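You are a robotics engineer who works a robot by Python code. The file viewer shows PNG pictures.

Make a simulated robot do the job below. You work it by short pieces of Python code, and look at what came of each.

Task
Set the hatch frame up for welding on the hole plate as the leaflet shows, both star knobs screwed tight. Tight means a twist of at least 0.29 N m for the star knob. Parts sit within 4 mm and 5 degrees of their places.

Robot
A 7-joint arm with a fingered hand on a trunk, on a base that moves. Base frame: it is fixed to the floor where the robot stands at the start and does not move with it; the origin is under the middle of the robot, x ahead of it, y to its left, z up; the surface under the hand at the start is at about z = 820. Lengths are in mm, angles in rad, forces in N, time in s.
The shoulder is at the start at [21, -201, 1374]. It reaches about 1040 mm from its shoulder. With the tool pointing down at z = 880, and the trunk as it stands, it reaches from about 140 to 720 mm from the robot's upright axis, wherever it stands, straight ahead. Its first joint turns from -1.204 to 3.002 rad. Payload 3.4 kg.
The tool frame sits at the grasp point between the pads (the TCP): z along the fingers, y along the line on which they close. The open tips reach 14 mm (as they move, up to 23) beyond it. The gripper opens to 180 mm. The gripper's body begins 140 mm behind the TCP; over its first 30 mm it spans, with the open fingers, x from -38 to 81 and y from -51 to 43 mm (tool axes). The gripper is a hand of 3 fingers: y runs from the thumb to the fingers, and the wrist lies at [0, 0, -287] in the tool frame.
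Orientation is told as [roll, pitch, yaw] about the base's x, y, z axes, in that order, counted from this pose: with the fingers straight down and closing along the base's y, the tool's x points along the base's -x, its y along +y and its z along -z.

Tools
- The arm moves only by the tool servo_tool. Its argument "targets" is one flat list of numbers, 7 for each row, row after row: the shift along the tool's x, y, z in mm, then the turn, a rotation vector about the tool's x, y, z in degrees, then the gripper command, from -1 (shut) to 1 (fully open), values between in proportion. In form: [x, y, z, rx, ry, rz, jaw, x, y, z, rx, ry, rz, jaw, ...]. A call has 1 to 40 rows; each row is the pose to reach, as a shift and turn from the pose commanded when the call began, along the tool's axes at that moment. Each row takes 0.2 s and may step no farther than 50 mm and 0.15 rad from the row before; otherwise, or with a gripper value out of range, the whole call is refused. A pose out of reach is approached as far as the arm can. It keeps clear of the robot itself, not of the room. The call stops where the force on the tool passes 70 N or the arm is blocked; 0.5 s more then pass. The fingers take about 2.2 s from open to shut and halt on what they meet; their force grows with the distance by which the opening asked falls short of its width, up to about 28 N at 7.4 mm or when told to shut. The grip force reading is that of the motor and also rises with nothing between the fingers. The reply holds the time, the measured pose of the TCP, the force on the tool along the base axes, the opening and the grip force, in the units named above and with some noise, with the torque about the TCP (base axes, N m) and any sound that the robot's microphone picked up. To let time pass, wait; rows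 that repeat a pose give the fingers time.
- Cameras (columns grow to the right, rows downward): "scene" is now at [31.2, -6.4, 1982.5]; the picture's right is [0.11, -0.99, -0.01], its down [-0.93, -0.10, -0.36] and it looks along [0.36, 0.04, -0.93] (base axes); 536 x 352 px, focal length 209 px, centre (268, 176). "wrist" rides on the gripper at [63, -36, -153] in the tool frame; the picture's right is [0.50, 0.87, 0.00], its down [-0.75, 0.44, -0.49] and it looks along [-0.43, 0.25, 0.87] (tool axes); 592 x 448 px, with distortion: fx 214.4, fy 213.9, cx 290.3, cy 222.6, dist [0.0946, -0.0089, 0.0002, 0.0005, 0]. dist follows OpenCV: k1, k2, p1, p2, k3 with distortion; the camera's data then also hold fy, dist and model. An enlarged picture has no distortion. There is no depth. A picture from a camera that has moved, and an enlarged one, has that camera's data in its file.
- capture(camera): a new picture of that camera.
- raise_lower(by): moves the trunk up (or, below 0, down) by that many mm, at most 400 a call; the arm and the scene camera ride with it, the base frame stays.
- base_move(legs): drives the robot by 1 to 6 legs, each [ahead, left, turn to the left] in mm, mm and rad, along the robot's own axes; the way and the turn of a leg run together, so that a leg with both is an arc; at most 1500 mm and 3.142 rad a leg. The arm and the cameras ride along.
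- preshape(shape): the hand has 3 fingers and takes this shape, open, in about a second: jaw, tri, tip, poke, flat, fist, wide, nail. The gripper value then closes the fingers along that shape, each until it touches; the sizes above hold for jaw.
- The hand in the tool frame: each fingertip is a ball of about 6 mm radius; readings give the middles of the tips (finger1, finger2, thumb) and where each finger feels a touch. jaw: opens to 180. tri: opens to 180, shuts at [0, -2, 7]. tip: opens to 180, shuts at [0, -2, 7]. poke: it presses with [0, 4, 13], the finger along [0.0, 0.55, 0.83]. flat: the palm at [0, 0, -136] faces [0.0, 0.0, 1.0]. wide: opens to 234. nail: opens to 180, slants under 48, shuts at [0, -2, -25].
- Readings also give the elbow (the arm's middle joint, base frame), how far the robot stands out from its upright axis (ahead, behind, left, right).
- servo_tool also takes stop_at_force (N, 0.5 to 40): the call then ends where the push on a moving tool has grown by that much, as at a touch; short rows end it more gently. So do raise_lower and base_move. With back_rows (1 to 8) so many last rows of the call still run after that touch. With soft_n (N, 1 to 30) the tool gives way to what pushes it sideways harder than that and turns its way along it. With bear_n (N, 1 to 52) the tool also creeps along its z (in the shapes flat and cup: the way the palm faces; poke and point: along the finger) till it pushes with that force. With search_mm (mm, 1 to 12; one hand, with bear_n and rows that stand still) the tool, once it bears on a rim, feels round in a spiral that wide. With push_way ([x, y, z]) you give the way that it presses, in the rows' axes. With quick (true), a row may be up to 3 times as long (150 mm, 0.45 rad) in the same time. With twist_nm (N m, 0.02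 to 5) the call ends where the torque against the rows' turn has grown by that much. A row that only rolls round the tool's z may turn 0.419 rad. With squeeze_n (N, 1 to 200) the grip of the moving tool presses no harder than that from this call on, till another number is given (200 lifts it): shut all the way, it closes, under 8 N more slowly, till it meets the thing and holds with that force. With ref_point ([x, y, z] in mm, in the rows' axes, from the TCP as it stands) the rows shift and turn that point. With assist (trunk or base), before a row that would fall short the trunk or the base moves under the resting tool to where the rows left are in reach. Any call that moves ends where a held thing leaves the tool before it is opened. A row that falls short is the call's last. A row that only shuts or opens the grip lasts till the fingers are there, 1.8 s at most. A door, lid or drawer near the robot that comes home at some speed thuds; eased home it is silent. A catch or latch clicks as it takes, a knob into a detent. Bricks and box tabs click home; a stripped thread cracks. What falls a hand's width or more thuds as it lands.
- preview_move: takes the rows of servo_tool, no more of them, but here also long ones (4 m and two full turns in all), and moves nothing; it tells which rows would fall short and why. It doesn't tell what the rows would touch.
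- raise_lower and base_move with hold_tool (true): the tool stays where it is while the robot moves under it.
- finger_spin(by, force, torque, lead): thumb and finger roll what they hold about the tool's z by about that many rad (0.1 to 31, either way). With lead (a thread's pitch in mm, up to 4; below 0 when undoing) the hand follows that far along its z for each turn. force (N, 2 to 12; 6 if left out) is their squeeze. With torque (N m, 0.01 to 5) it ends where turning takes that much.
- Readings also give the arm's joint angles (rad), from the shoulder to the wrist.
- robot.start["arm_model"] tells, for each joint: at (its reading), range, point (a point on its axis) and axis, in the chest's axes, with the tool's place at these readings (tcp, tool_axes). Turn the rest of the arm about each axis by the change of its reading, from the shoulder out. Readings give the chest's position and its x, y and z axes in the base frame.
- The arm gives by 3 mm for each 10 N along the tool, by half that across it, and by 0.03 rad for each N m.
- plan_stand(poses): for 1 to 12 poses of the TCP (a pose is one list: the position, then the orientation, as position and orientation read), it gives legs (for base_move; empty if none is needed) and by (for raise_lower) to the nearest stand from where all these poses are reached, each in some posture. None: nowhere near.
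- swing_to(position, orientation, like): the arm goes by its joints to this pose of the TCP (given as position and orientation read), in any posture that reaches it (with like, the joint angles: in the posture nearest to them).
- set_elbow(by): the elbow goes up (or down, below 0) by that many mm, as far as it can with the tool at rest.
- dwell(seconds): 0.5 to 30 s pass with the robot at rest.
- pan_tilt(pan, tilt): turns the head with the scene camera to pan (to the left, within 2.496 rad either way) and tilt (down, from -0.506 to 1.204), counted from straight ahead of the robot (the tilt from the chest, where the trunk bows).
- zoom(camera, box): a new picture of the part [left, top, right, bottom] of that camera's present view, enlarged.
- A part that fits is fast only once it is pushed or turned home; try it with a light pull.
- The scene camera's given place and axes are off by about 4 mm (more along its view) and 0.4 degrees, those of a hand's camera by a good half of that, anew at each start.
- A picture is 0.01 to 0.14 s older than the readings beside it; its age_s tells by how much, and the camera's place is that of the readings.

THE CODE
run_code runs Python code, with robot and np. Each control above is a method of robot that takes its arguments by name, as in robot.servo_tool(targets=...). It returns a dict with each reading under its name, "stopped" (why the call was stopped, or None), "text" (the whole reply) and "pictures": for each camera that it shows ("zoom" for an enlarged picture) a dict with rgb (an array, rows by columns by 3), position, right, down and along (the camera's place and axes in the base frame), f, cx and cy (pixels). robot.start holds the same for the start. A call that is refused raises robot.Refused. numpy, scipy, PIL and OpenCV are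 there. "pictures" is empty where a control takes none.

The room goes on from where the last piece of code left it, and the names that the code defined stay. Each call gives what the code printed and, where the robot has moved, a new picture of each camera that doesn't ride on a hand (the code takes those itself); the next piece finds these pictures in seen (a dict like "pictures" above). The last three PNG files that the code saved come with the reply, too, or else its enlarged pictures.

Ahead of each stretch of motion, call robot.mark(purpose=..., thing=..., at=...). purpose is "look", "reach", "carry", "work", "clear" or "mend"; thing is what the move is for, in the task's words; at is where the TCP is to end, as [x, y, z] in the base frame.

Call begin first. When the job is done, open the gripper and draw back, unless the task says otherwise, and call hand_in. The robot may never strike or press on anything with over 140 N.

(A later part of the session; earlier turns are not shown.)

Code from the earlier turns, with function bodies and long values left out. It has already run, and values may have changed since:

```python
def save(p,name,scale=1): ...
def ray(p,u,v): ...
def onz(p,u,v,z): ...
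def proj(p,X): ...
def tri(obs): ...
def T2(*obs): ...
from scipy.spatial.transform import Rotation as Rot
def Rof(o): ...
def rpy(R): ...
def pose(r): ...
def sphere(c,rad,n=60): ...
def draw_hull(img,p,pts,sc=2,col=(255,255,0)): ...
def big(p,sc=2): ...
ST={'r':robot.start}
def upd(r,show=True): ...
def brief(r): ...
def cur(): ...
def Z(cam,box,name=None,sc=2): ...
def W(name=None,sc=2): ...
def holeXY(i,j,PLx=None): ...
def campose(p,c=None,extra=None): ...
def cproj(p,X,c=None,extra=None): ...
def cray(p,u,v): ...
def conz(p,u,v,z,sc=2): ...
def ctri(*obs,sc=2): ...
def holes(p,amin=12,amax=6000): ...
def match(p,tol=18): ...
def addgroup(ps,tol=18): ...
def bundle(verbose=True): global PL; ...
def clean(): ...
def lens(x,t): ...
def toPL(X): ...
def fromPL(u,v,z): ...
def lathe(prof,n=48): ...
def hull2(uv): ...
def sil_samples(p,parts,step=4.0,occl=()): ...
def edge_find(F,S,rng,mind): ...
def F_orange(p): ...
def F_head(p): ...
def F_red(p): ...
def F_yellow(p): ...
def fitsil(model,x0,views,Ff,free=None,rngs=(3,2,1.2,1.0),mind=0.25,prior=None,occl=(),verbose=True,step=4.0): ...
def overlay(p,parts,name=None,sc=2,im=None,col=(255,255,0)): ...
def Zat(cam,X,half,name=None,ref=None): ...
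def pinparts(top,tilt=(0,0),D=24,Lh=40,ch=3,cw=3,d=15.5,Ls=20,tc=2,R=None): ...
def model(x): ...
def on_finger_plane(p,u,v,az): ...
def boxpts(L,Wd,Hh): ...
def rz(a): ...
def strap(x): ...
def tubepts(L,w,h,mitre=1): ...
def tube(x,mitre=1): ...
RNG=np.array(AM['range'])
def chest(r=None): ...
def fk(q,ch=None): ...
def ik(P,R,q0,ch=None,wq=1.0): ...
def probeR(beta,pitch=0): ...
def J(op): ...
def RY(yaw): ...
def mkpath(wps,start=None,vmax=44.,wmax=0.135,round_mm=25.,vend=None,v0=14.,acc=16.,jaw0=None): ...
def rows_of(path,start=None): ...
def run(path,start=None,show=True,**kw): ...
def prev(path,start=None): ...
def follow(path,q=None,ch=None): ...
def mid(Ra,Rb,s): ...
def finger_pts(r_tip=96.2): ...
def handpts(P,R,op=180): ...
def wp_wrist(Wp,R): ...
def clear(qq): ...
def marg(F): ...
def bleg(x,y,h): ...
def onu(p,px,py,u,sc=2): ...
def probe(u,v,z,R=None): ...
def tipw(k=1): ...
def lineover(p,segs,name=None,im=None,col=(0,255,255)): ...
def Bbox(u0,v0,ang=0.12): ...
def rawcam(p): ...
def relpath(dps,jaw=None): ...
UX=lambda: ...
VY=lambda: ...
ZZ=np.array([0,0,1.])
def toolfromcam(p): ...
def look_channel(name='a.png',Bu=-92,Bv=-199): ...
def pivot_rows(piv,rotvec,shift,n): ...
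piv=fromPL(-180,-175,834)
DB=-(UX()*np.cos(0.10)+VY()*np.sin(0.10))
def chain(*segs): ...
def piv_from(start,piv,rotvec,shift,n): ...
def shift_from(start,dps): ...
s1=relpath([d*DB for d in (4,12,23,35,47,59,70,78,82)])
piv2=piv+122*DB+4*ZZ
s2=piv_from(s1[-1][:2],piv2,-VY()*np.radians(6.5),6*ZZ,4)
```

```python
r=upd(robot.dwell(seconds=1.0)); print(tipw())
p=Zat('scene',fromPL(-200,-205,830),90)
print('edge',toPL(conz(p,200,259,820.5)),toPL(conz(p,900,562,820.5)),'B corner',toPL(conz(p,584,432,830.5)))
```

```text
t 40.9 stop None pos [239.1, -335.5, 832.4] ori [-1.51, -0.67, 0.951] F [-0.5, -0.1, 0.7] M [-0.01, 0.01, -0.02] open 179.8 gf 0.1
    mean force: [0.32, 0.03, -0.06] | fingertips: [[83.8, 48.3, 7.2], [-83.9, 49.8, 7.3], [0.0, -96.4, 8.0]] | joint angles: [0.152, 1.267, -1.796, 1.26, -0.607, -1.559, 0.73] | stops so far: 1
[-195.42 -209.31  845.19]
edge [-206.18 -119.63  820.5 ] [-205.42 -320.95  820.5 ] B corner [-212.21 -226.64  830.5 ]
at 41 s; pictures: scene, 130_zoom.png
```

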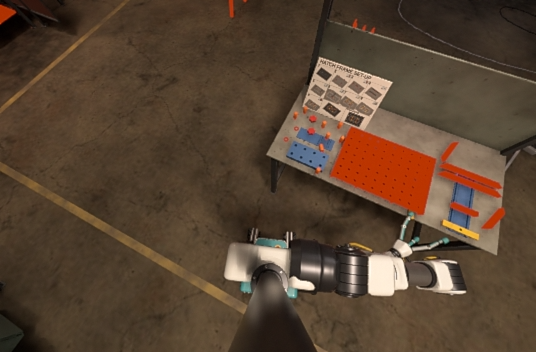

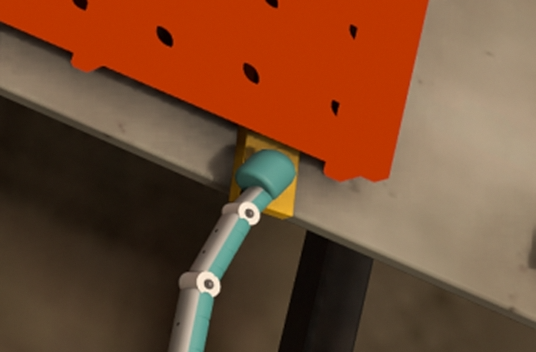

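```python
r=run(relpath([-3.5*ZZ-1*DB,-5.5*ZZ-5*DB,-5.5*ZZ-14*DB,-5.5*ZZ-26*DB,-5.5*ZZ-38*DB,-5.5*ZZ-46*DB,-5.5*ZZ-50*DB]),stop_at_force=3.5); print(tipw())
if r['stopped'] is None:
    t=tipw(); piv=fromPL(t[0]-105,-185,838)
    s2=piv_from(cur(),piv,VY()*np.radians(6.5),-6*ZZ,5); s2+=[s2[-1]]
    s3=shift_from(s2[-1][:2],[d*DB for d in (3,9,18,28,38,46,51)])
    r=run(s2+s3); print(tipw())
a=look_channel(Bu=-265,Bv=-216)
p=Zat('scene',fromPL(-220,-205,830),90,'b.png');
```

```text
t 43.8 stop None pos [288.5, -329.5, 824.9] ori [-1.51, -0.67, 0.951] F [-0.2, 0.3, 0.4] M [-0.01, 0.01, -0.01] open 179.8 gf 0.0
    fingertips: [[83.8, 48.3, 7.2], [-83.9, 49.8, 7.3], [0.0, -96.4, 8.0]] | joint angles: [0.248, 1.227, -1.81, 1.176, -0.595, -1.468, 0.688] | joints allow a turn about the tool's z of: [2.269, -3.84] | stops so far: 1
[-146.23 -201.79  837.69]
t 46.9 stop None pos [238.4, -336.0, 820.0] ori [-1.404, -0.645, 0.874] F [5.1, 0.7, 13.4] M [0.92, -0.75, -0.3] open 179.7 gf 0.0
    fingertips: [[83.8, 48.3, 7.2], [-84.8, 46.9, 5.9], [0.0, -96.4, 8.0]] | touch: [-, [-84.1, 49.6, 7.5], -] | joint angles: [0.183, 1.297, -1.82, 1.3, -0.599, -1.475, 0.698] | joints allow a turn about the tool's z of: [2.269, -3.84] | stops so far: 1
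[-195.62 -211.22  833.24]
tip by reading [-195.62 -211.22  833.24] by camera pose [-195.95 -211.53  832.91] chest [-233.9, 329.4, 1352.1]
at 47 s; pictures: scene, a.png, b.png
```

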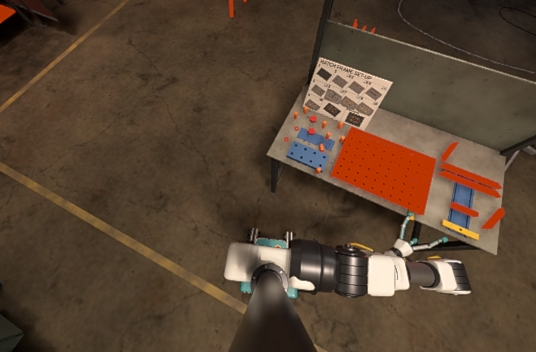

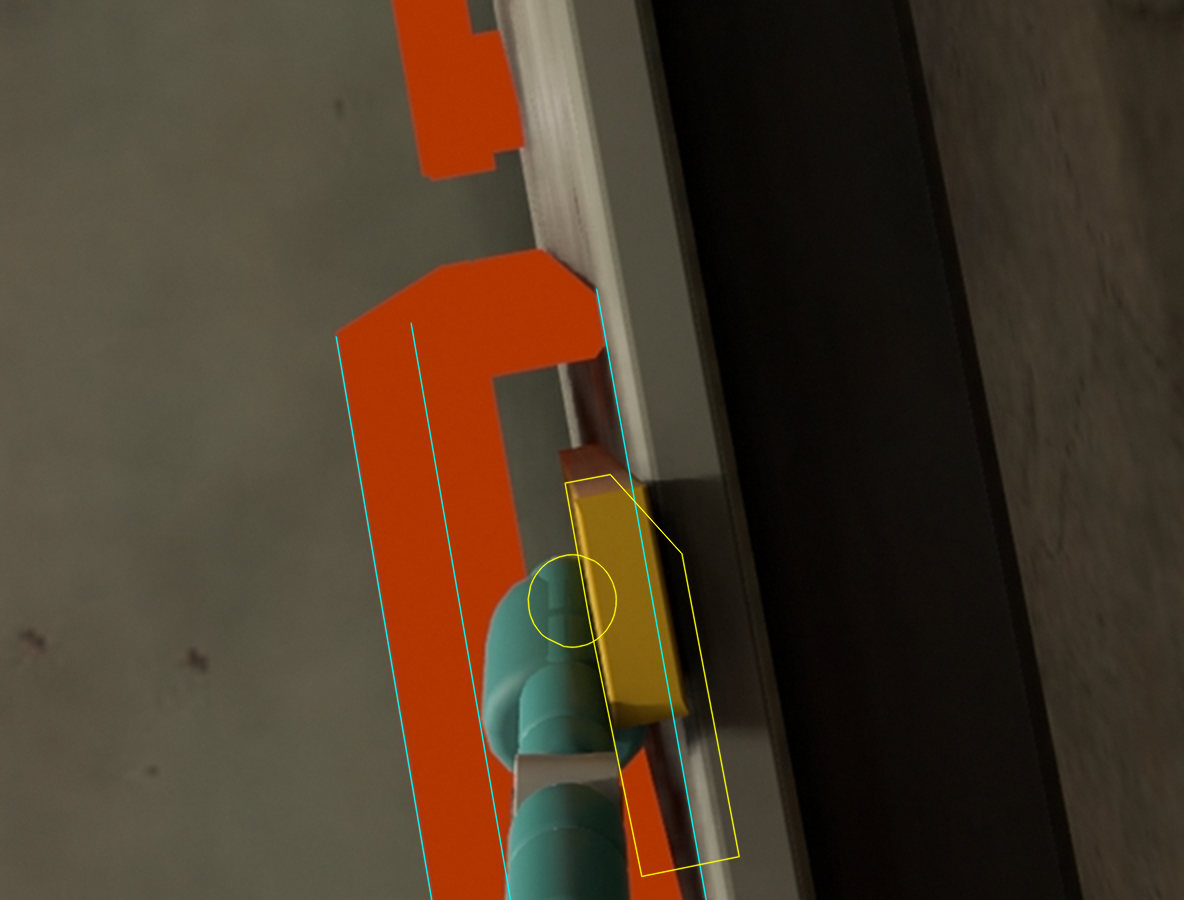

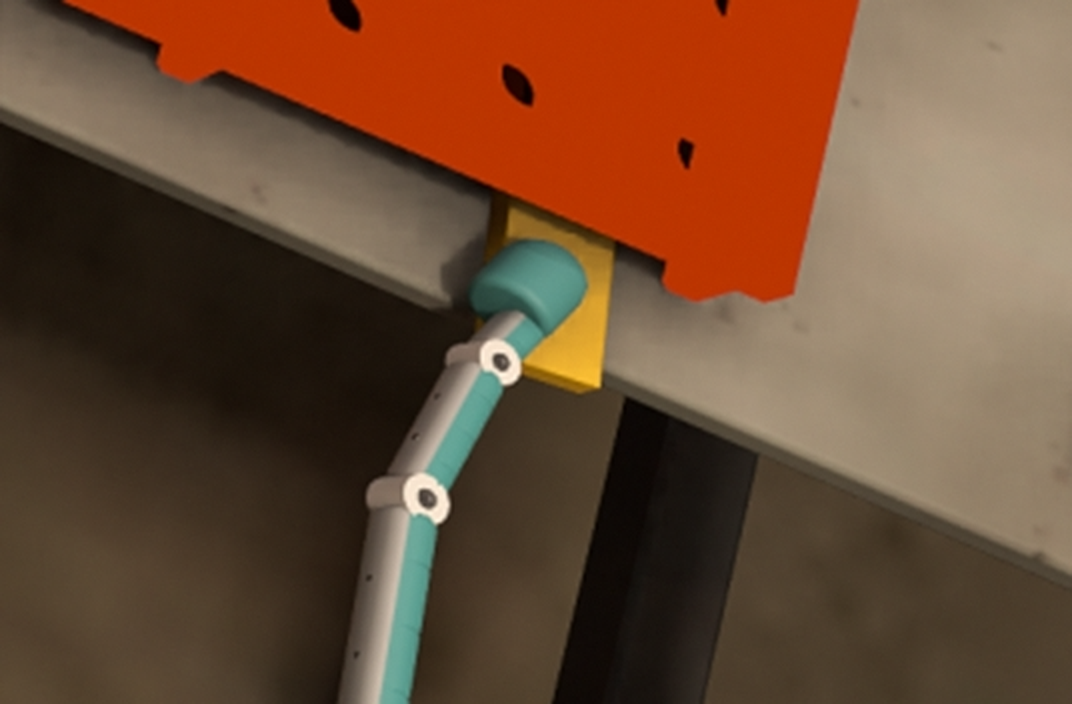

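```python
robot.mark(purpose='mend',thing='strap under the hole plate',at=[float(v) for v in probe(-146,-205,841)])
t=tipw(); piv=fromPL(t[0]-105,-185,838)
s2=piv_from(cur(),piv,-VY()*np.radians(4),12*ZZ,5); s2+=[s2[-1]]*5
r=run(s2); print(tipw())
a=look_channel(Bu=-218,Bv=-213)
```

```text
t 50.4 stop None pos [236.5, -333.6, 831.3] ori [-1.461, -0.642, 0.923] F [-0.3, -1.0, 0.2] M [0.02, 0.02, 0.05] open 179.5 gf 0.1
    mean force: [0.69, 0.24, 1.59] | fingertips: [[83.8, 48.3, 7.2], [-83.8, 48.1, 6.9], [0.0, -96.4, 8.0]] | joint angles: [0.171, 1.295, -1.817, 1.302, -0.611, -1.531, 0.698] | joints allow a turn about the tool's z of: [2.269, -3.84] | stops so far: 1
[-198.5  -208.16  842.58]
tip by reading [-198.5  -208.16  842.58] by camera pose [-198.5  -208.25  841.9 ] chest [-232.3, 326.2, 1351.6]
at 50 s; pictures: scene, a.png
```

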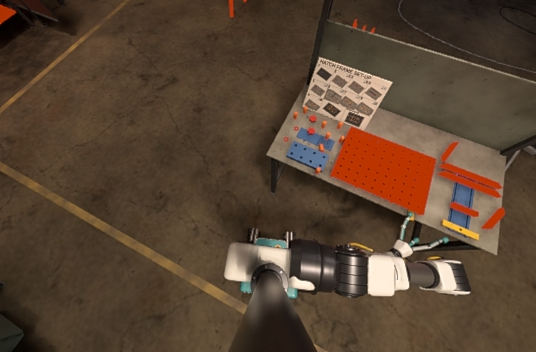

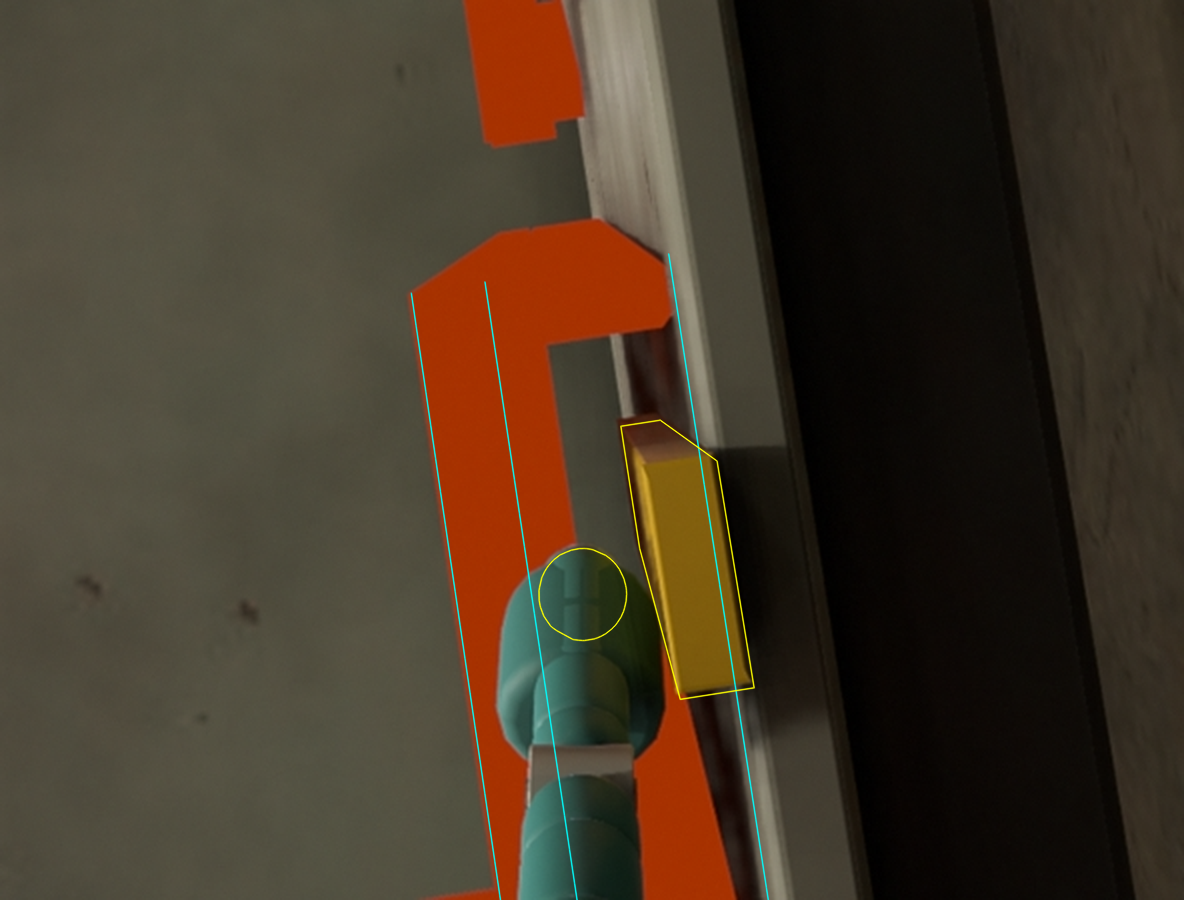

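```python
r=run(relpath([-1.5*ZZ-3*DB,-1.5*ZZ-12*DB,-1.5*ZZ-26*DB,-1.5*ZZ-38*DB,-1.5*ZZ-46*DB,-1.5*ZZ-50*DB]),stop_at_force=3.5); print(tipw())
a=look_channel(Bu=-218,Bv=-213)
```

```text
t 52.9 stop None pos [286.6, -330.4, 829.2] ori [-1.461, -0.642, 0.923] F [0.2, -0.1, 0.1] M [0.0, 0.0, -0.01] open 179.5 gf 0.0
    fingertips: [[83.8, 48.3, 7.2], [-83.8, 48.1, 6.9], [0.0, -96.4, 8.0]] | joint angles: [0.23, 1.271, -1.775, 1.236, -0.614, -1.435, 0.641] | joints allow a turn about the tool's z of: [2.443, -3.84] | stops so far: 1
[-148.52 -203.42  840.48]
tip by reading [-148.52 -203.42  840.48] by camera pose [-148.92 -202.49  839.3 ] chest [-232.0, 326.1, 1351.6]
at 53 s; pictures: scene, a.png
```

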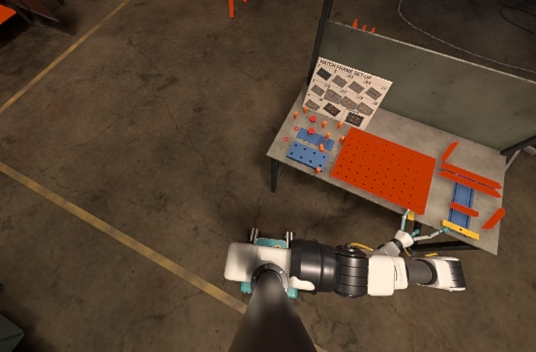

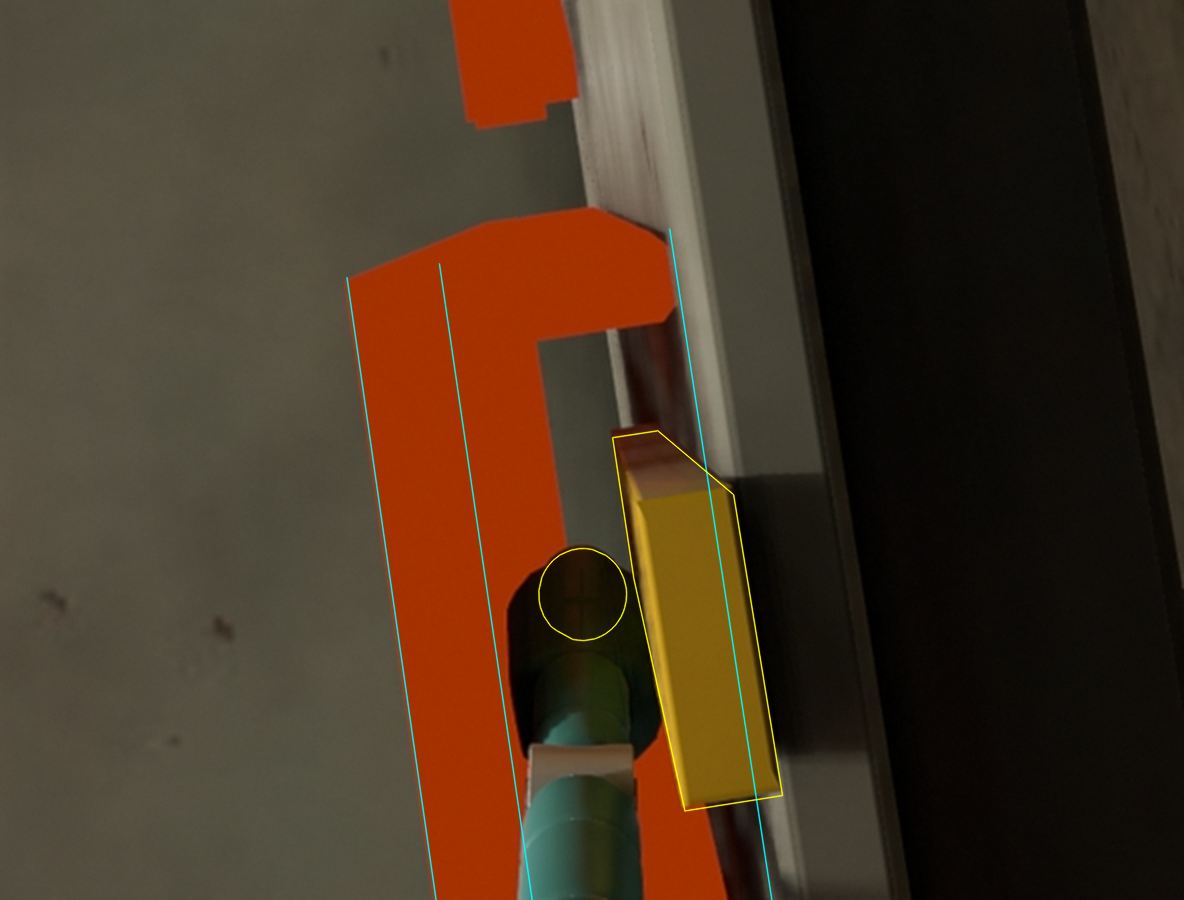

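```python
robot.mark(purpose='work',thing='strap under the hole plate',at=[float(v) for v in probe(-196,-208,834)])
t=tipw(); piv=fromPL(t[0]-105,-185,840)
s2=piv_from(cur(),piv,VY()*np.radians(5.5),-3.5*ZZ,5); s2+=[s2[-1]]
s3=shift_from(s2[-1][:2],[d*DB for d in (3,9,18,27,36,43,47)])
r=run(s2+s3); print(tipw())
a=look_channel(Bu=-265,Bv=-218)
p=Zat('scene',fromPL(-220,-205,830),90,'b.png');
```

```text
t 56.1 stop None pos [243.5, -333.1, 824.8] ori [-1.371, -0.615, 0.863] F [4.3, 0.7, 8.9] M [0.66, -0.53, -0.25] open 179.5 gf 0.1
    fingertips: [[83.8, 48.3, 7.2], [-86.2, 47.7, 6.3], [0.0, -96.4, 8.0]] | touch: [-, [-84.1, 52.1, 6.9], -] | joint angles: [0.213, 1.326, -1.836, 1.34, -0.604, -1.449, 0.658] | joints allow a turn about the tool's z of: [2.443, -3.665] | stops so far: 1
[-189.58 -206.46  835.33]
tip by reading [-189.58 -206.46  835.33] by camera pose [-189.92 -206.1   834.22] chest [-232.5, 329.3, 1353.0]
at 56 s; pictures: scene, a.png, b.png
```

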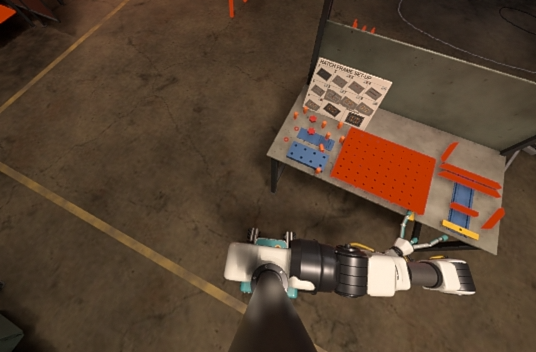

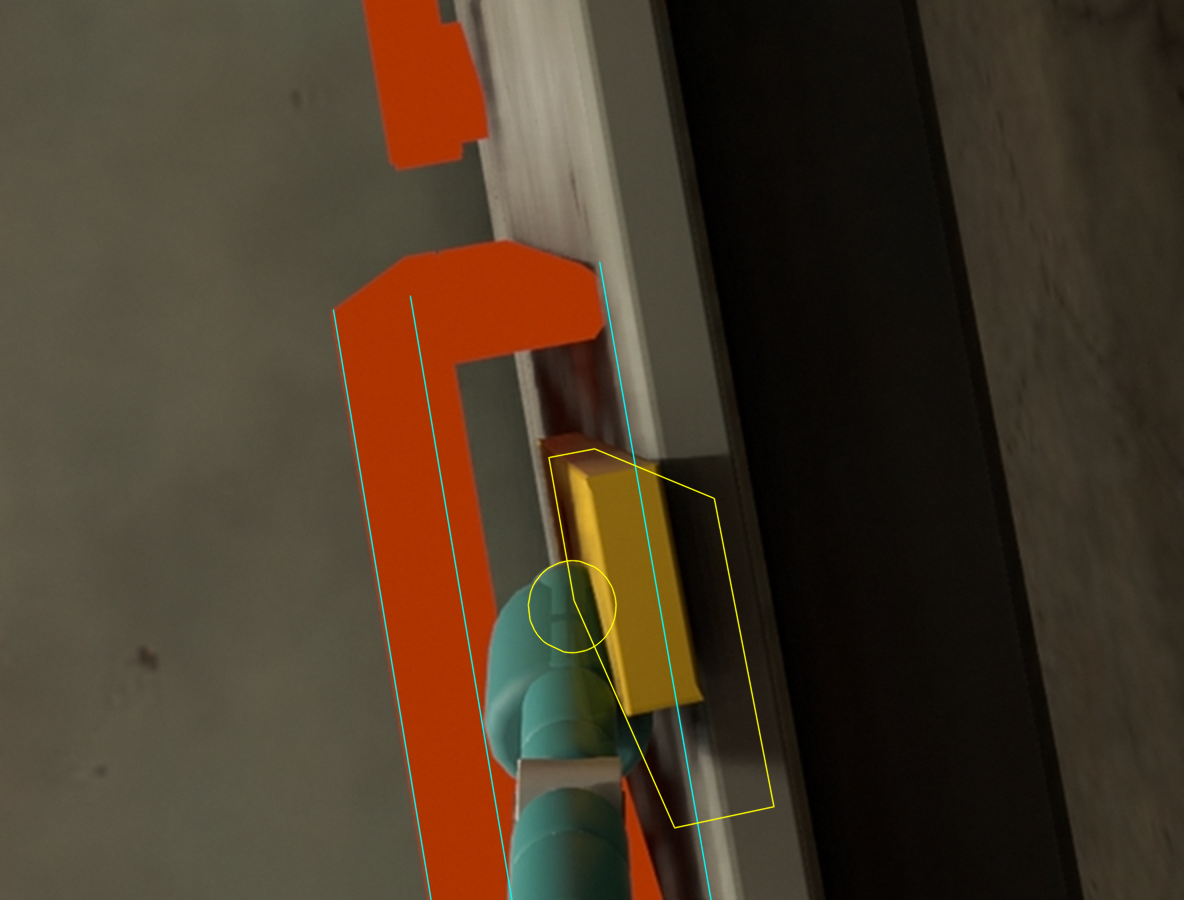

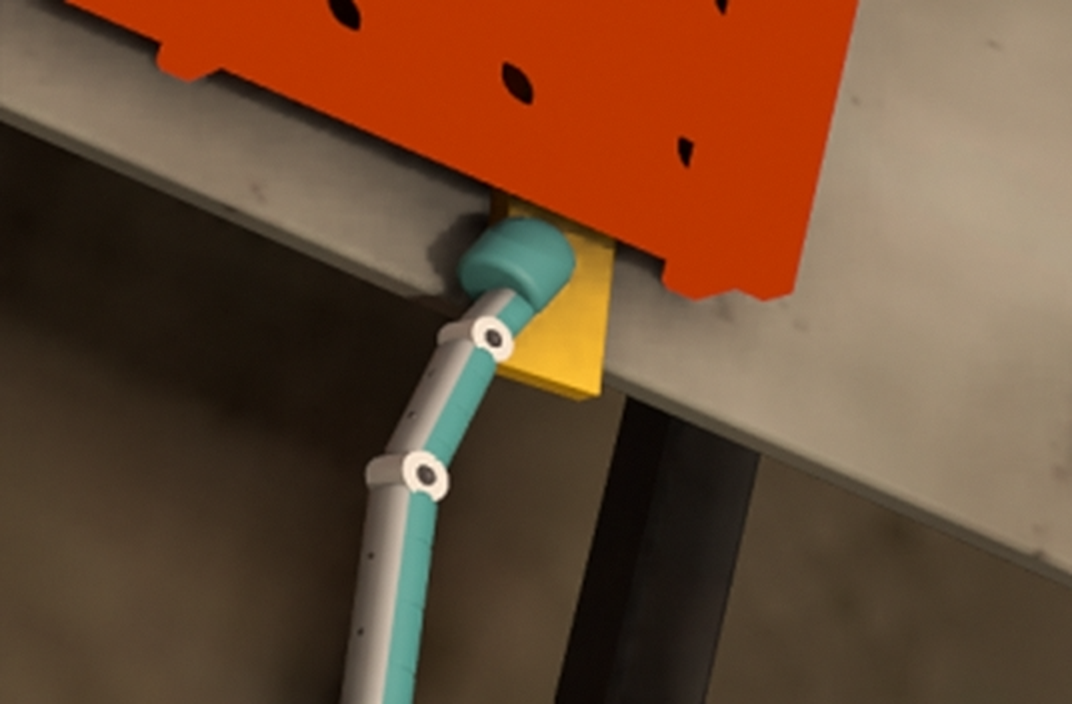

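```python
def Bend(p=None):
    p=Zat('scene',fromPL(-220,-205,830),90) if p is None else p
    F=F_yellow(p)>0.5; vs,us=np.nonzero(F); X=np.array([toPL(conz(p,u+.5,v+.5,820.5,1)) for u,v in zip(us[::3],vs[::3])])
    X=X[(X[:,1]<-212)&(X[:,1]>-232)]; return np.percentile(X[:,0],0.5)
print('B end',Bend())
robot.mark(purpose='mend',thing='strap under the hole plate',at=[float(v) for v in probe(-200,-208,834)])
r=run(relpath([-2*ZZ,-4*ZZ,-4*ZZ,-4*ZZ,-4*ZZ,-4*ZZ,-4*ZZ])); print(tipw())
r=run(relpath([d*DB for d in (1.5,3,5,7,9,11)])); print(tipw()); print('B end',Bend())
```

```text
B end -221.21387927075693
t 57.8 stop None pos [242.8, -333.0, 822.4] ori [-1.379, -0.627, 0.869] F [4.5, 2.0, 13.2] M [0.96, -0.77, -0.19] open 179.5 gf 0.0
    mean force: [4.43, 1.84, 12.01] | fingertips: [[83.8, 48.3, 7.2], [-84.5, 48.3, 7.4], [0.0, -96.4, 8.0]] | touch: [-, [-83.3, 51.8, 8.1], -] | joint angles: [0.208, 1.316, -1.836, 1.323, -0.607, -1.449, 0.679] | joints allow a turn about the tool's z of: [2.443, -3.665] | stops so far: 1
[-190.34 -207.67  832.44]
t 59.6 stop None pos [231.2, -335.1, 823.2] ori [-1.377, -0.631, 0.866] F [4.1, 1.2, 12.8] M [0.95, -0.78, -0.29] open 179.5 gf 0.0
    fingertips: [[83.8, 48.3, 7.2], [-82.0, 46.9, 8.2], [0.0, -96.4, 8.0]] | touch: [-, [-81.1, 50.7, 9.8], -] | joint angles: [0.188, 1.321, -1.84, 1.337, -0.607, -1.47, 0.695] | joints allow a turn about the tool's z of: [2.269, -3.84] | stops so far: 1
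[-202.62 -213.08  833.14]
B end -234.26687653748766
at 60 s; pictures: scene, 150_zoom.png, 154_zoom.png
```

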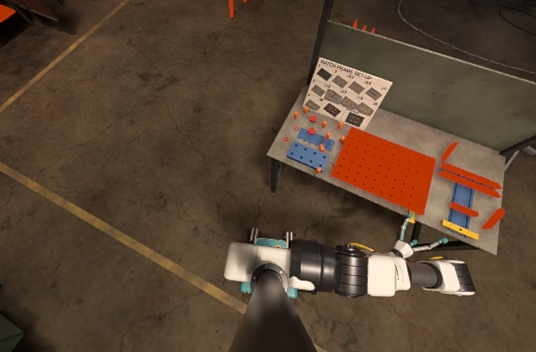

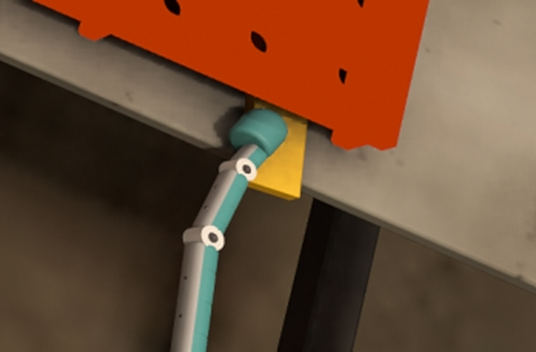

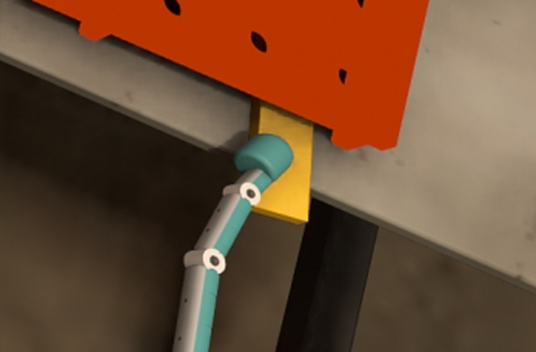

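```python
robot.mark(purpose='work',thing='strap under the hole plate',at=[float(v) for v in probe(-200,-212,834)])
r=run(relpath([5*ZZ,11*ZZ,16*ZZ,18*ZZ,18*ZZ,18*ZZ,18*ZZ,18*ZZ])); print(tipw())
dz=840.7-tipw()[2]; dz=float(np.clip(dz,-2,2))*0.7
r=run(relpath([dz*ZZ-d*DB for d in (4,12,21,28,32)]),stop_at_force=4); print(tipw(),'B end',Bend())
if r['stopped'] is None:
    s2=relpath([-d*ZZ for d in (4,9,14,17.5,17.5,17.5,17.5,17.5,17.5,17.5,17.5)])
    r=run(s2); print(tipw())
    r=run(relpath([d*DB for d in (2,5,10,15,20,25,29)])); print(tipw(),'B end',Bend())
```

```text
t 61.7 stop None pos [226.8, -333.8, 833.9] ori [-1.366, -0.595, 0.864] F [0.1, -0.7, 2.2] M [0.11, -0.07, -0.01] open 180.0 gf 0.0
    mean force: [1.66, -0.5, 4.41] | fingertips: [[83.8, 48.3, 7.2], [-79.8, 51.9, 8.3], [0.0, -96.4, 8.0]] | touch: [-, [-76.6, 55.6, 9.5], -] | joint angles: [0.192, 1.365, -1.836, 1.403, -0.618, -1.475, 0.641] | joints allow a turn about the tool's z of: [2.269, -3.665] | stops so far: 1
[-207.27 -210.17  835.15]
t 63.9 stop None pos [260.2, -333.3, 834.9] ori [-1.365, -0.589, 0.865] F [-0.2, 0.4, -0.6] M [-0.01, 0.02, 0.02] open 180.0 gf 0.1
    fingertips: [[83.8, 48.3, 7.2], [-84.4, 48.8, 7.7], [0.0, -96.4, 8.0]] | joint angles: [0.23, 1.361, -1.806, 1.374, -0.618, -1.412, 0.593] | joints allow a turn about the tool's z of: [2.443, -3.665] | stops so far: 1
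[-172.69 -206.96  840.76] B end -234.64731442531604
t 66.6 stop None pos [261.4, -332.6, 825.0] ori [-1.372, -0.616, 0.869] F [0.2, -0.9, 9.6] M [0.67, -0.58, -0.07] open 179.2 gf 0.0
    mean force: [-0.49, -0.47, 6.76] | fingertips: [[83.8, 48.3, 7.2], [-83.5, 47.1, 7.6], [0.0, -96.4, 8.0]] | touch: [-, [-83.1, 51.5, 7.9], -] | joint angles: [0.218, 1.319, -1.801, 1.314, -0.614, -1.408, 0.637] | joints allow a turn about the tool's z of: [2.443, -3.665] | stops so far: 1
[-172.54 -207.84  834.33]
t 68.7 stop None pos [235.6, -334.0, 824.2] ori [-1.375, -0.623, 0.862] F [4.0, 1.9, 10.0] M [0.83, -0.65, -0.28] open 179.6 gf 0.0
    fingertips: [[83.8, 48.3, 7.2], [-84.7, 48.9, 8.0], [0.0, -96.4, 8.0]] | touch: [-, [-84.0, 53.5, 8.6], -] | joint angles: [0.173, 1.326, -1.806, 1.346, -0.613, -1.463, 0.67] | joints allow a turn about the tool's z of: [2.443, -3.665] | stops so far: 1
[-196.37 -209.01  833.4 ] B end -237.85699051773213
at 69 s; pictures: scene, 159_zoom.png, 163_zoom.png
```

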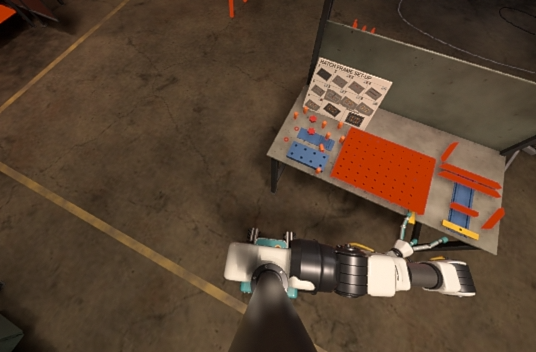

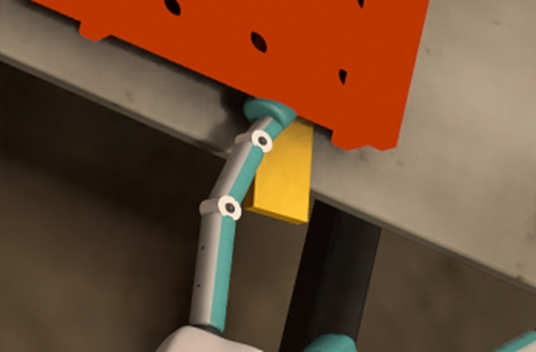

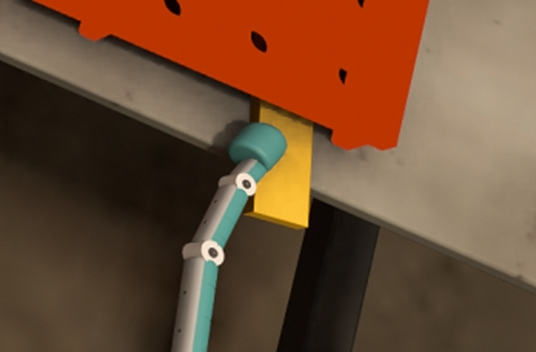

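```python
robot.mark(purpose='mend',thing='strap under the hole plate',at=[float(v) for v in probe(-200,-212,834)])
s1=relpath([6*ZZ,13*ZZ,19*ZZ])
t=tipw(); piv=fromPL(t[0],t[1],842)
s2=piv_from(s1[-1][:2],piv,VY()*np.radians(14),0*ZZ,4); s2+=[s2[-1]]*3
r=run(s1+s2); print(tipw())
t=tipw(); dz=float(np.clip(840.5-t[2],-3,3))*0.7; adv=-172-t[0]
r=run(relpath([dz*ZZ-adv*f*DB for f in (.15,.45,.8,1)]),stop_at_force=4); print(tipw(),'B end',Bend())
if r['stopped'] is None:
    r=run(relpath([-d*ZZ for d in (4,9,14,18,18,18,18,18,18,18)])); print(tipw())
    t=tipw(); L=t[0]+200
    r=run(relpath([L*f*DB for f in (.07,.18,.35,.55,.75,.9,1)])); print(tipw(),'B end',Bend())
```

```text
t 70.8 stop None pos [233.8, -334.1, 852.9] ori [-1.165, -0.421, 0.762] F [-0.3, -0.4, 0.3] M [0.02, -0.01, 0.0] open 179.6 gf 0.2
    mean force: [-0.12, 0.29, -0.3] | fingertips: [[83.8, 48.3, 7.2], [-83.1, 48.4, 8.6], [0.0, -96.4, 8.0]] | joint angles: [0.227, 1.553, -1.777, 1.616, -0.6, -1.248, 0.398] | joints allow a turn about the tool's z of: [2.443, -3.316] | stops so far: 1
[-199.16 -210.46  843.18]
t 72.5 stop None pos [258.8, -331.2, 851.5] ori [-1.165, -0.421, 0.767] F [-0.8, 0.6, -1.5] M [-0.09, 0.1, 0.09] open 179.6 gf 0.1
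    fingertips: [[83.8, 48.3, 7.2], [-81.8, 49.0, 8.1], [0.0, -96.4, 8.0]] | touch: [-, [-85.5, 44.8, -3.4], -] | joint angles: [0.253, 1.538, -1.744, 1.585, -0.583, -1.204, 0.354] | joints allow a turn about the tool's z of: [2.618, -3.316] | stops so far: 1
[-175.86 -206.76  840.92] B end -237.8457805261299
t 75.0 stop None pos [262.0, -331.9, 838.4] ori [-1.17, -0.458, 0.766] F [-0.3, 0.4, 11.0] M [0.81, -0.73, 0.01] open 179.5 gf 0.0
    mean force: [-0.99, 0.16, 8.05] | fingertips: [[83.8, 48.3, 7.2], [-85.6, 45.3, 6.3], [0.0, -96.4, 8.0]] | touch: [-, [-87.4, 52.3, 12.4], -] | joint angles: [0.241, 1.492, -1.742, 1.52, -0.595, -1.201, 0.414] | joints allow a turn about the tool's z of: [2.618, -3.316] | stops so far: 1
[-171.19 -206.05  836.63]
t 77.1 stop None pos [236.3, -333.0, 840.0] ori [-1.171, -0.465, 0.76] F [2.6, 1.4, 11.9] M [0.86, -0.77, -0.15] open 179.6 gf 0.0
    fingertips: [[83.8, 48.3, 7.2], [-84.0, 49.3, 7.3], [0.0, -96.4, 8.0]] | touch: [-, [-87.0, 53.7, 10.3], -] | joint angles: [0.202, 1.506, -1.761, 1.557, -0.606, -1.255, 0.456] | joints allow a turn about the tool's z of: [2.443, -3.316] | stops so far: 1
[-196.51 -207.58  834.54] B end -239.24266271465063
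at 77 s; pictures: scene, 168_zoom.png, 172_zoom.png
```

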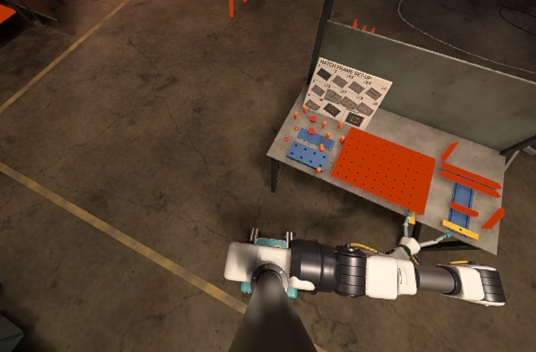

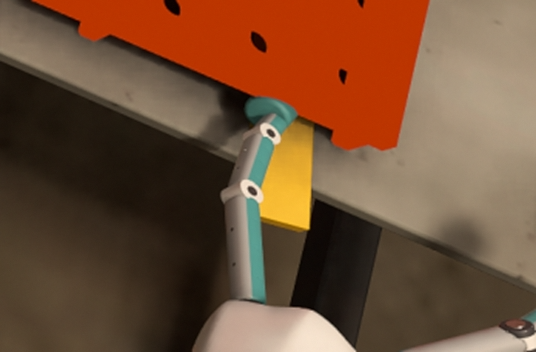

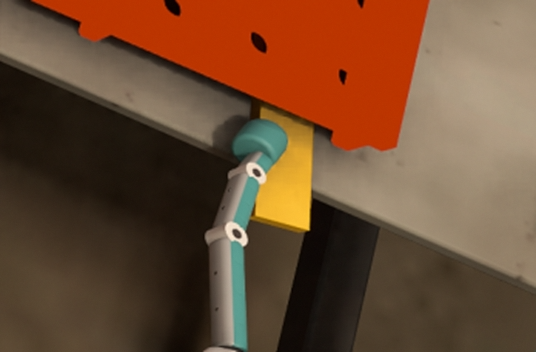

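```python
c1,C1=chest(); chL=(c1+[298,0,0],C1)
def ikbest(P,R,ch,n=14,seed=0):
    rg=np.random.default_rng(seed); out=[]
    for k in range(n):
        s_,e=ik(P,R,np.array([.8,1.0,-.6,1.5,.9,-1.5,-.6])+rg.normal(size=7)*.6,ch,wq=0.02)
        if e<1: out.append(np.r_[s_,np.minimum(s_-RNG[:,0],RNG[:,1]-s_).min(),fk(s_,ch)[2][3]])
    out=np.array(out); return out[np.argsort(-out[:,7])] if len(out) else out
for nm,P in dict(p6=[579,219,1000],p1=[691,495,870],p7=[326,280,870],h=[596,-184,900],h2=[404,72,900]).items():
    o=ikbest(np.array(P,float),RY(0.3),chL); print(nm); print(o[:3])
```

```text
p6
[[   1.43    1.15   -1.6     2.22    1.42   -1.48   -0.47    0.29  421.36 -111.81 1325.38]
 [   1.43    1.15   -1.6     2.22    1.42   -1.48   -0.47    0.29  421.36 -111.81 1325.41]
 [   1.43    1.15   -1.6     2.22    1.42   -1.48   -0.47    0.29  421.38 -111.8  1325.56]]
p1
[[   1.27    0.3    -1.61    1.26    1.33   -1.36   -0.56    0.64  508.2   185.62 1238.04]
 [   1.26    0.3    -1.61    1.26    1.32   -1.36   -0.56    0.64  508.17  185.61 1237.92]
 [   1.26    0.3    -1.61    1.26    1.32   -1.36   -0.56    0.64  508.13  185.6  1237.81]]
p7
[]
h
[[   0.29    1.66   -0.83    1.7     1.59   -1.03   -1.48    0.81  277.24 -208.53 1370.51]
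 [   0.3     1.66   -0.84    1.7     1.59   -1.03   -1.48    0.81  277.01 -208.64 1370.09]
 [   0.3     1.66   -0.84    1.7     1.59   -1.03   -1.48    0.81  276.92 -208.68 1369.94]]
h2
[[  -0.75    2.39   -0.54    2.48    0.2    -0.36    0.5     0.03  420.72  -46.   1531.04]
 [  -0.75    2.39   -0.54    2.48    0.2    -0.36    0.5     0.03  420.72  -46.   1531.04]
 [  -0.75    2.39   -0.54    2.48    0.2    -0.36    0.5     0.03  420.72  -46.   1531.04]]
at 77 s; pictures: none, as the robot has not moved
```

```python
q=np.array(ST['r']['joint angles']); P0,Rr=cur()
DXB=255
Pt=np.array([579-DXB-20,200,1020.]); Rt=RY(0.0)
def handclear(P,R,op=180):
    Hh=toPL(handpts(P,R,op)); dx=np.maximum(-240-Hh[:,0],0); dz=np.maximum(Hh[:,2]-880,0); return np.hypot(dx,dz).min()
P1=P0+[-45,0,45]
for P2,s2,P3,s3 in (([170,-300,1010],.15,[240,-60,1050],.65),([180,-280,1020],.3,[270,-40,1030],.8),([160,-300,1020],.1,[250,-100,1060],.5)):
    path=mkpath([(P0+[0,0,28],Rr,None),(P1+[-15,0,30],Rr,None),(P2,mid(Rr,Rt,s2),None),(P3,mid(Rr,Rt,s3),None),(Pt,Rt,None)],round_mm=30)
    F=follow(path); print(len(path),'err',F[:,7].max(),'marg',marg(F),'dq',np.abs(np.diff(F[:,:7],axis=0)).max(0),'clear',[round(handclear(P,R)) for P,R,j in path][3:]); print(F[::3,:7])
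    print(robot.preview_move(targets=rows_of(path))['text'].split('\n')[0])
```

```text
19 err 4.024987123734719 marg [0.34 0.03 0.82 0.03 1.12 0.68 2.48] dq [0.16 0.16 0.21 0.15 0.36 0.17 0.19] clear [72, 112, 133, 140, 147, 153, 157, 161, 160, 156, 152, 148, 142, 138, 135, 133]
[[ 0.18  1.55 -1.73  1.59 -0.62 -1.23  0.46]
 [ 0.07  1.85 -1.72  1.94 -0.66 -1.26  0.52]
 [ 0.03  2.19 -1.47  2.32 -0.38 -0.94  0.39]
 [-0.24  2.47 -0.95  2.48  0.22 -0.6   0.35]
 [-0.31  2.45 -0.4   2.48  1.16 -0.62 -0.11]
 [-0.6   2.27  0.2   2.3   1.6  -0.89 -0.26]
 [-0.81  2.28  0.48  2.16  1.75 -0.94 -0.28]]
every row is in reach
19 err 0.015437019171996396 marg [0.34 0.03 0.82 0.14 1.12 0.69 2.48] dq [0.11 0.18 0.21 0.17 0.51 0.2  0.35] clear [68, 104, 135, 141, 143, 145, 143, 142, 143, 142, 142, 139, 137, 135, 134, 133]
[[ 0.18  1.55 -1.73  1.59 -0.62 -1.23  0.46]
 [ 0.07  1.87 -1.7   1.96 -0.64 -1.2   0.51]
 [-0.01  2.27 -1.4   2.29 -0.28 -0.71  0.42]
 [-0.3   2.49 -0.9   2.37  0.36 -0.39  0.3 ]
 [-0.34  2.38 -0.33  2.34  1.46 -0.62 -0.39]
 [-0.62  2.25  0.21  2.25  1.66 -0.88 -0.32]
 [-0.81  2.28  0.47  2.16  1.75 -0.94 -0.28]]
every row is in reach
20 err 5.2109637874054355 marg [0.33 0.03 0.82 0.03 1.12 0.68 2.47] dq [0.17 0.14 0.22 0.14 0.3  0.16 0.16] clear [68, 108, 139, 148, 150, 148, 148, 150, 149, 148, 146, 145, 144, 143, 139, 135, 133]
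[[ 0.18  1.55 -1.73  1.58 -0.62 -1.23  0.46]
 [ 0.06  1.81 -1.73  1.91 -0.67 -1.32  0.52]
 [ 0.04  2.15 -1.57  2.28 -0.52 -1.08  0.44]
 [-0.19  2.39 -1.05  2.48  0.05 -0.8   0.34]
 [-0.34  2.54 -0.55  2.48  0.79 -0.58  0.13]
 [-0.51  2.29  0.05  2.36  1.46 -0.87 -0.21]
 [-0.78  2.27  0.43  2.19  1.71 -0.94 -0.27]]
every row is in reach
at 77 s; pictures: scene
```

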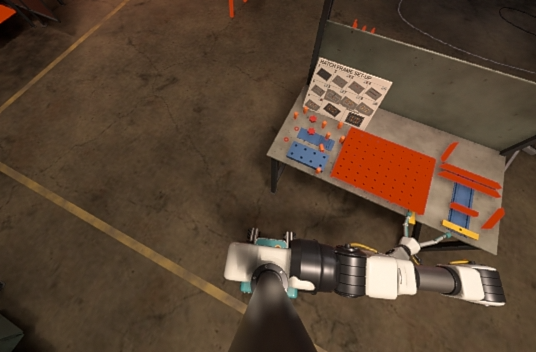

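```python
def swingcheck(qa,qb,op=180,n=25):
    fs=[fk(qa+(qb-qa)*t) for t in np.linspace(0,1,n)]; Pp=np.array([f[0] for f in fs])
    d=Pp[-1]-Pp[0]; tt=np.clip((Pp-Pp[0])@d/(d@d),0,1); dev=np.linalg.norm(Pp-Pp[0]-tt[:,None]*d,axis=1).max()
    return min(handclear(f[0],f[1],op) for f in fs),dev,Pp
for Pl in ([175,-335,930],[170,-320,990],[150,-300,1030]):
    path=mkpath([(P0+[0,0,28],Rr,None),(Pl,Rr,None)]); qa=follow(path)[-1,:7]
    for Pt in ([304,200,1020],[304,100,1060]):
      for yaw in (0,0.5):
        for like in ([1.3,1.15,-1.45,2.2,1.4,-1.45,-.6],[.9,1.0,-1.0,2.2,1.2,-1.2,-.6]):
            qb,e=ik(np.array(Pt,float),RY(yaw),like,wq=0.5)
            c,dev,Pp=swingcheck(qa,qb); print(Pl,Pt,yaw,qb,'clear',round(c),'dev',round(dev),'zmin',round(Pp[:,2].min()),'zmax',round(Pp[:,2].max()),'xmax',round(Pp[:,0].max()))
```

```text
[175, -335, 930] [304, 200, 1020] 0 [ 1.38  1.17 -1.48  2.17  1.46 -1.54 -0.26] clear 0 dev 122 zmin 874 zmax 1020 xmax 330
[175, -335, 930] [304, 200, 1020] 0 [ 1.13  1.14 -1.19  2.16  1.41 -1.65 -0.27] clear 0 dev 117 zmin 884 zmax 1020 xmax 330
[175, -335, 930] [304, 200, 1020] 0.5 [ 1.38  1.17 -1.49  2.17  1.46 -1.54 -0.76] clear 0 dev 122 zmin 874 zmax 1020 xmax 330
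[175, -335, 930] [304, 200, 1020] 0.5 [ 1.14  1.14 -1.2   2.16  1.41 -1.65 -0.77] clear 0 dev 117 zmin 884 zmax 1020 xmax 330
[175, -335, 930] [304, 100, 1060] 0 [ 1.4   1.39 -1.4   2.17  1.55 -1.59 -0.47] clear 5 dev 93 zmin 927 zmax 1060 xmax 322
[175, -335, 930] [304, 100, 1060] 0 [ 1.07  1.36 -1.04  2.17  1.51 -1.66 -0.48] clear 1 dev 94 zmin 930 zmax 1060 xmax 322
[175, -335, 930] [304, 100, 1060] 0.5 [ 1.4   1.39 -1.4   2.17  1.55 -1.59 -0.97] clear 27 dev 93 zmin 927 zmax 1060 xmax 322
[175, -335, 930] [304, 100, 1060] 0.5 [ 1.08  1.36 -1.04  2.17  1.51 -1.66 -0.98] clear 23 dev 94 zmin 930 zmax 1060 xmax 322
[170, -320, 990] [304, 200, 1020] 0 [ 1.38  1.17 -1.48  2.17  1.46 -1.54 -0.26] clear 7 dev 130 zmin 895 zmax 1020 xmax 323
[170, -320, 990] [304, 200, 1020] 0 [ 1.13  1.14 -1.19  2.16  1.41 -1.65 -0.27] clear 2 dev 124 zmin 908 zmax 1020 xmax 324
[170, -320, 990] [304, 200, 1020] 0.5 [ 1.38  1.17 -1.49  2.17  1.46 -1.54 -0.76] clear 6 dev 130 zmin 895 zmax 1020 xmax 323
[170, -320, 990] [304, 200, 1020] 0.5 [ 1.14  1.14 -1.2   2.16  1.41 -1.65 -0.77] clear 17 dev 124 zmin 907 zmax 1020 xmax 324
[170, -320, 990] [304, 100, 1060] 0 [ 1.4   1.39 -1.4   2.17  1.55 -1.59 -0.47] clear 23 dev 99 zmin 947 zmax 1060 xmax 315
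[170, -320, 990] [304, 100, 1060] 0 [ 1.07  1.36 -1.04  2.17  1.51 -1.66 -0.48] clear 19 dev 98 zmin 960 zmax 1060 xmax 317
[170, -320, 990] [304, 100, 1060] 0.5 [ 1.4   1.39 -1.4   2.17  1.55 -1.59 -0.97] clear 46 dev 99 zmin 947 zmax 1060 xmax 315
[170, -320, 990] [304, 100, 1060] 0.5 [ 1.08  1.36 -1.04  2.17  1.51 -1.66 -0.98] clear 41 dev 98 zmin 960 zmax 1060 xmax 317
[150, -300, 1030] [304, 200, 1020] 0 [ 1.38  1.17 -1.48  2.17  1.46 -1.54 -0.26] clear 20 dev 141 zmin 904 zmax 1030 xmax 315
[150, -300, 1030] [304, 200, 1020] 0 [ 1.13  1.14 -1.19  2.16  1.41 -1.65 -0.27] clear 15 dev 134 zmin 918 zmax 1030 xmax 317
[150, -300, 1030] [304, 200, 1020] 0.5 [ 1.38  1.17 -1.49  2.17  1.46 -1.54 -0.76] clear 11 dev 141 zmin 904 zmax 1030 xmax 315
[150, -300, 1030] [304, 200, 1020] 0.5 [ 1.14  1.14 -1.2   2.16  1.41 -1.65 -0.77] clear 25 dev 134 zmin 917 zmax 1030 xmax 317
[150, -300, 1030] [304, 100, 1060] 0 [ 1.4   1.39 -1.4   2.17  1.55 -1.59 -0.47] clear 42 dev 111 zmin 956 zmax 1060 xmax 309
[150, -300, 1030] [304, 100, 1060] 0 [ 1.07  1.36 -1.04  2.17  1.51 -1.66 -0.48] clear 39 dev 108 zmin 971 zmax 1060 xmax 311
[150, -300, 1030] [304, 100, 1060] 0.5 [ 1.4   1.39 -1.4   2.17  1.55 -1.59 -0.97] clear 57 dev 111 zmin 956 zmax 1060 xmax 309
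[150, -300, 1030] [304, 100, 1060] 0.5 [ 1.08  1.36 -1.04  2.17  1.51 -1.66 -0.98] clear 62 dev 108 zmin 970 zmax 1060 xmax 311
at 77 s; pictures: none, as the robot has not moved
```

```python
for Pl in ([175,-335,930],[170,-325,980]):
    path=mkpath([(P0+[0,0,28],Rr,None),(Pl,Rr,None)]); qa=follow(path)[-1,:7]
    for Pt in ([240,0,1080],[250,80,1100],[260,-50,1060],[280,120,1120]):
      for yaw in (0.3,0.7):
            qb,e=ik(np.array(Pt,float),RY(yaw),[1.1,1.3,-1.0,2.3,1.4,-1.5,-.8],wq=0.5)
            c,dev,Pp=swingcheck(qa,qb); print(Pl,Pt,yaw,qb,round(e,1),'clear',round(c),'dev',round(dev),'zmin',round(Pp[:,2].min()),'zmax',round(Pp[:,2].max()),'xmax',round(Pp[:,0].max()))
```

```text
[175, -335, 930] [240, 0, 1080] 0.3 [ 1.02  1.73 -1.03  2.3   1.63 -1.52 -0.96] 0.0 clear 49 dev 85 zmin 930 zmax 1080 xmax 265
[175, -335, 930] [240, 0, 1080] 0.7 [ 1.02  1.73 -1.03  2.3   1.63 -1.52 -1.36] 0.0 clear 49 dev 85 zmin 930 zmax 1080 xmax 265
[175, -335, 930] [250, 80, 1100] 0.3 [ 1.13  1.52 -1.01  2.33  1.64 -1.67 -0.75] 0.0 clear 33 dev 89 zmin 930 zmax 1100 xmax 293
[175, -335, 930] [250, 80, 1100] 0.7 [ 1.13  1.52 -1.01  2.33  1.64 -1.67 -1.15] 0.0 clear 46 dev 89 zmin 930 zmax 1100 xmax 293
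[175, -335, 930] [260, -50, 1060] 0.3 [ 1.    1.75 -1.09  2.17  1.61 -1.45 -1.11] 0.0 clear 49 dev 91 zmin 930 zmax 1060 xmax 265
[175, -335, 930] [260, -50, 1060] 0.7 [ 1.    1.75 -1.09  2.17  1.61 -1.45 -1.51] 0.0 clear 49 dev 91 zmin 930 zmax 1060 xmax 265
[175, -335, 930] [280, 120, 1120] 0.3 [ 1.28  1.36 -1.09  2.25  1.65 -1.76 -0.68] 0.0 clear 9 dev 105 zmin 930 zmax 1120 xmax 321
[175, -335, 930] [280, 120, 1120] 0.7 [ 1.28  1.36 -1.09  2.25  1.65 -1.76 -1.08] 0.0 clear 24 dev 105 zmin 930 zmax 1120 xmax 321
[170, -325, 980] [240, 0, 1080] 0.3 [ 1.02  1.73 -1.03  2.3   1.63 -1.52 -0.96] 0.0 clear 90 dev 75 zmin 980 zmax 1080 xmax 257
[170, -325, 980] [240, 0, 1080] 0.7 [ 1.02  1.73 -1.03  2.3   1.63 -1.52 -1.36] 0.0 clear 92 dev 75 zmin 980 zmax 1080 xmax 257
[170, -325, 980] [250, 80, 1100] 0.3 [ 1.13  1.52 -1.01  2.33  1.64 -1.67 -0.75] 0.0 clear 55 dev 87 zmin 980 zmax 1100 xmax 284
[170, -325, 980] [250, 80, 1100] 0.7 [ 1.13  1.52 -1.01  2.33  1.64 -1.67 -1.15] 0.0 clear 69 dev 87 zmin 980 zmax 1100 xmax 284
[170, -325, 980] [260, -50, 1060] 0.3 [ 1.    1.75 -1.09  2.17  1.61 -1.45 -1.11] 0.0 clear 95 dev 80 zmin 980 zmax 1060 xmax 261
[170, -325, 980] [260, -50, 1060] 0.7 [ 1.    1.75 -1.09  2.17  1.61 -1.45 -1.51] 0.0 clear 81 dev 80 zmin 980 zmax 1060 xmax 261
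[170, -325, 980] [280, 120, 1120] 0.3 [ 1.28  1.36 -1.09  2.25  1.65 -1.76 -0.68] 0.0 clear 31 dev 105 zmin 975 zmax 1120 xmax 313
[170, -325, 980] [280, 120, 1120] 0.7 [ 1.28  1.36 -1.09  2.25  1.65 -1.76 -1.08] 0.0 clear 46 dev 105 zmin 976 zmax 1120 xmax 313
at 77 s; pictures: none, as the robot has not moved
```

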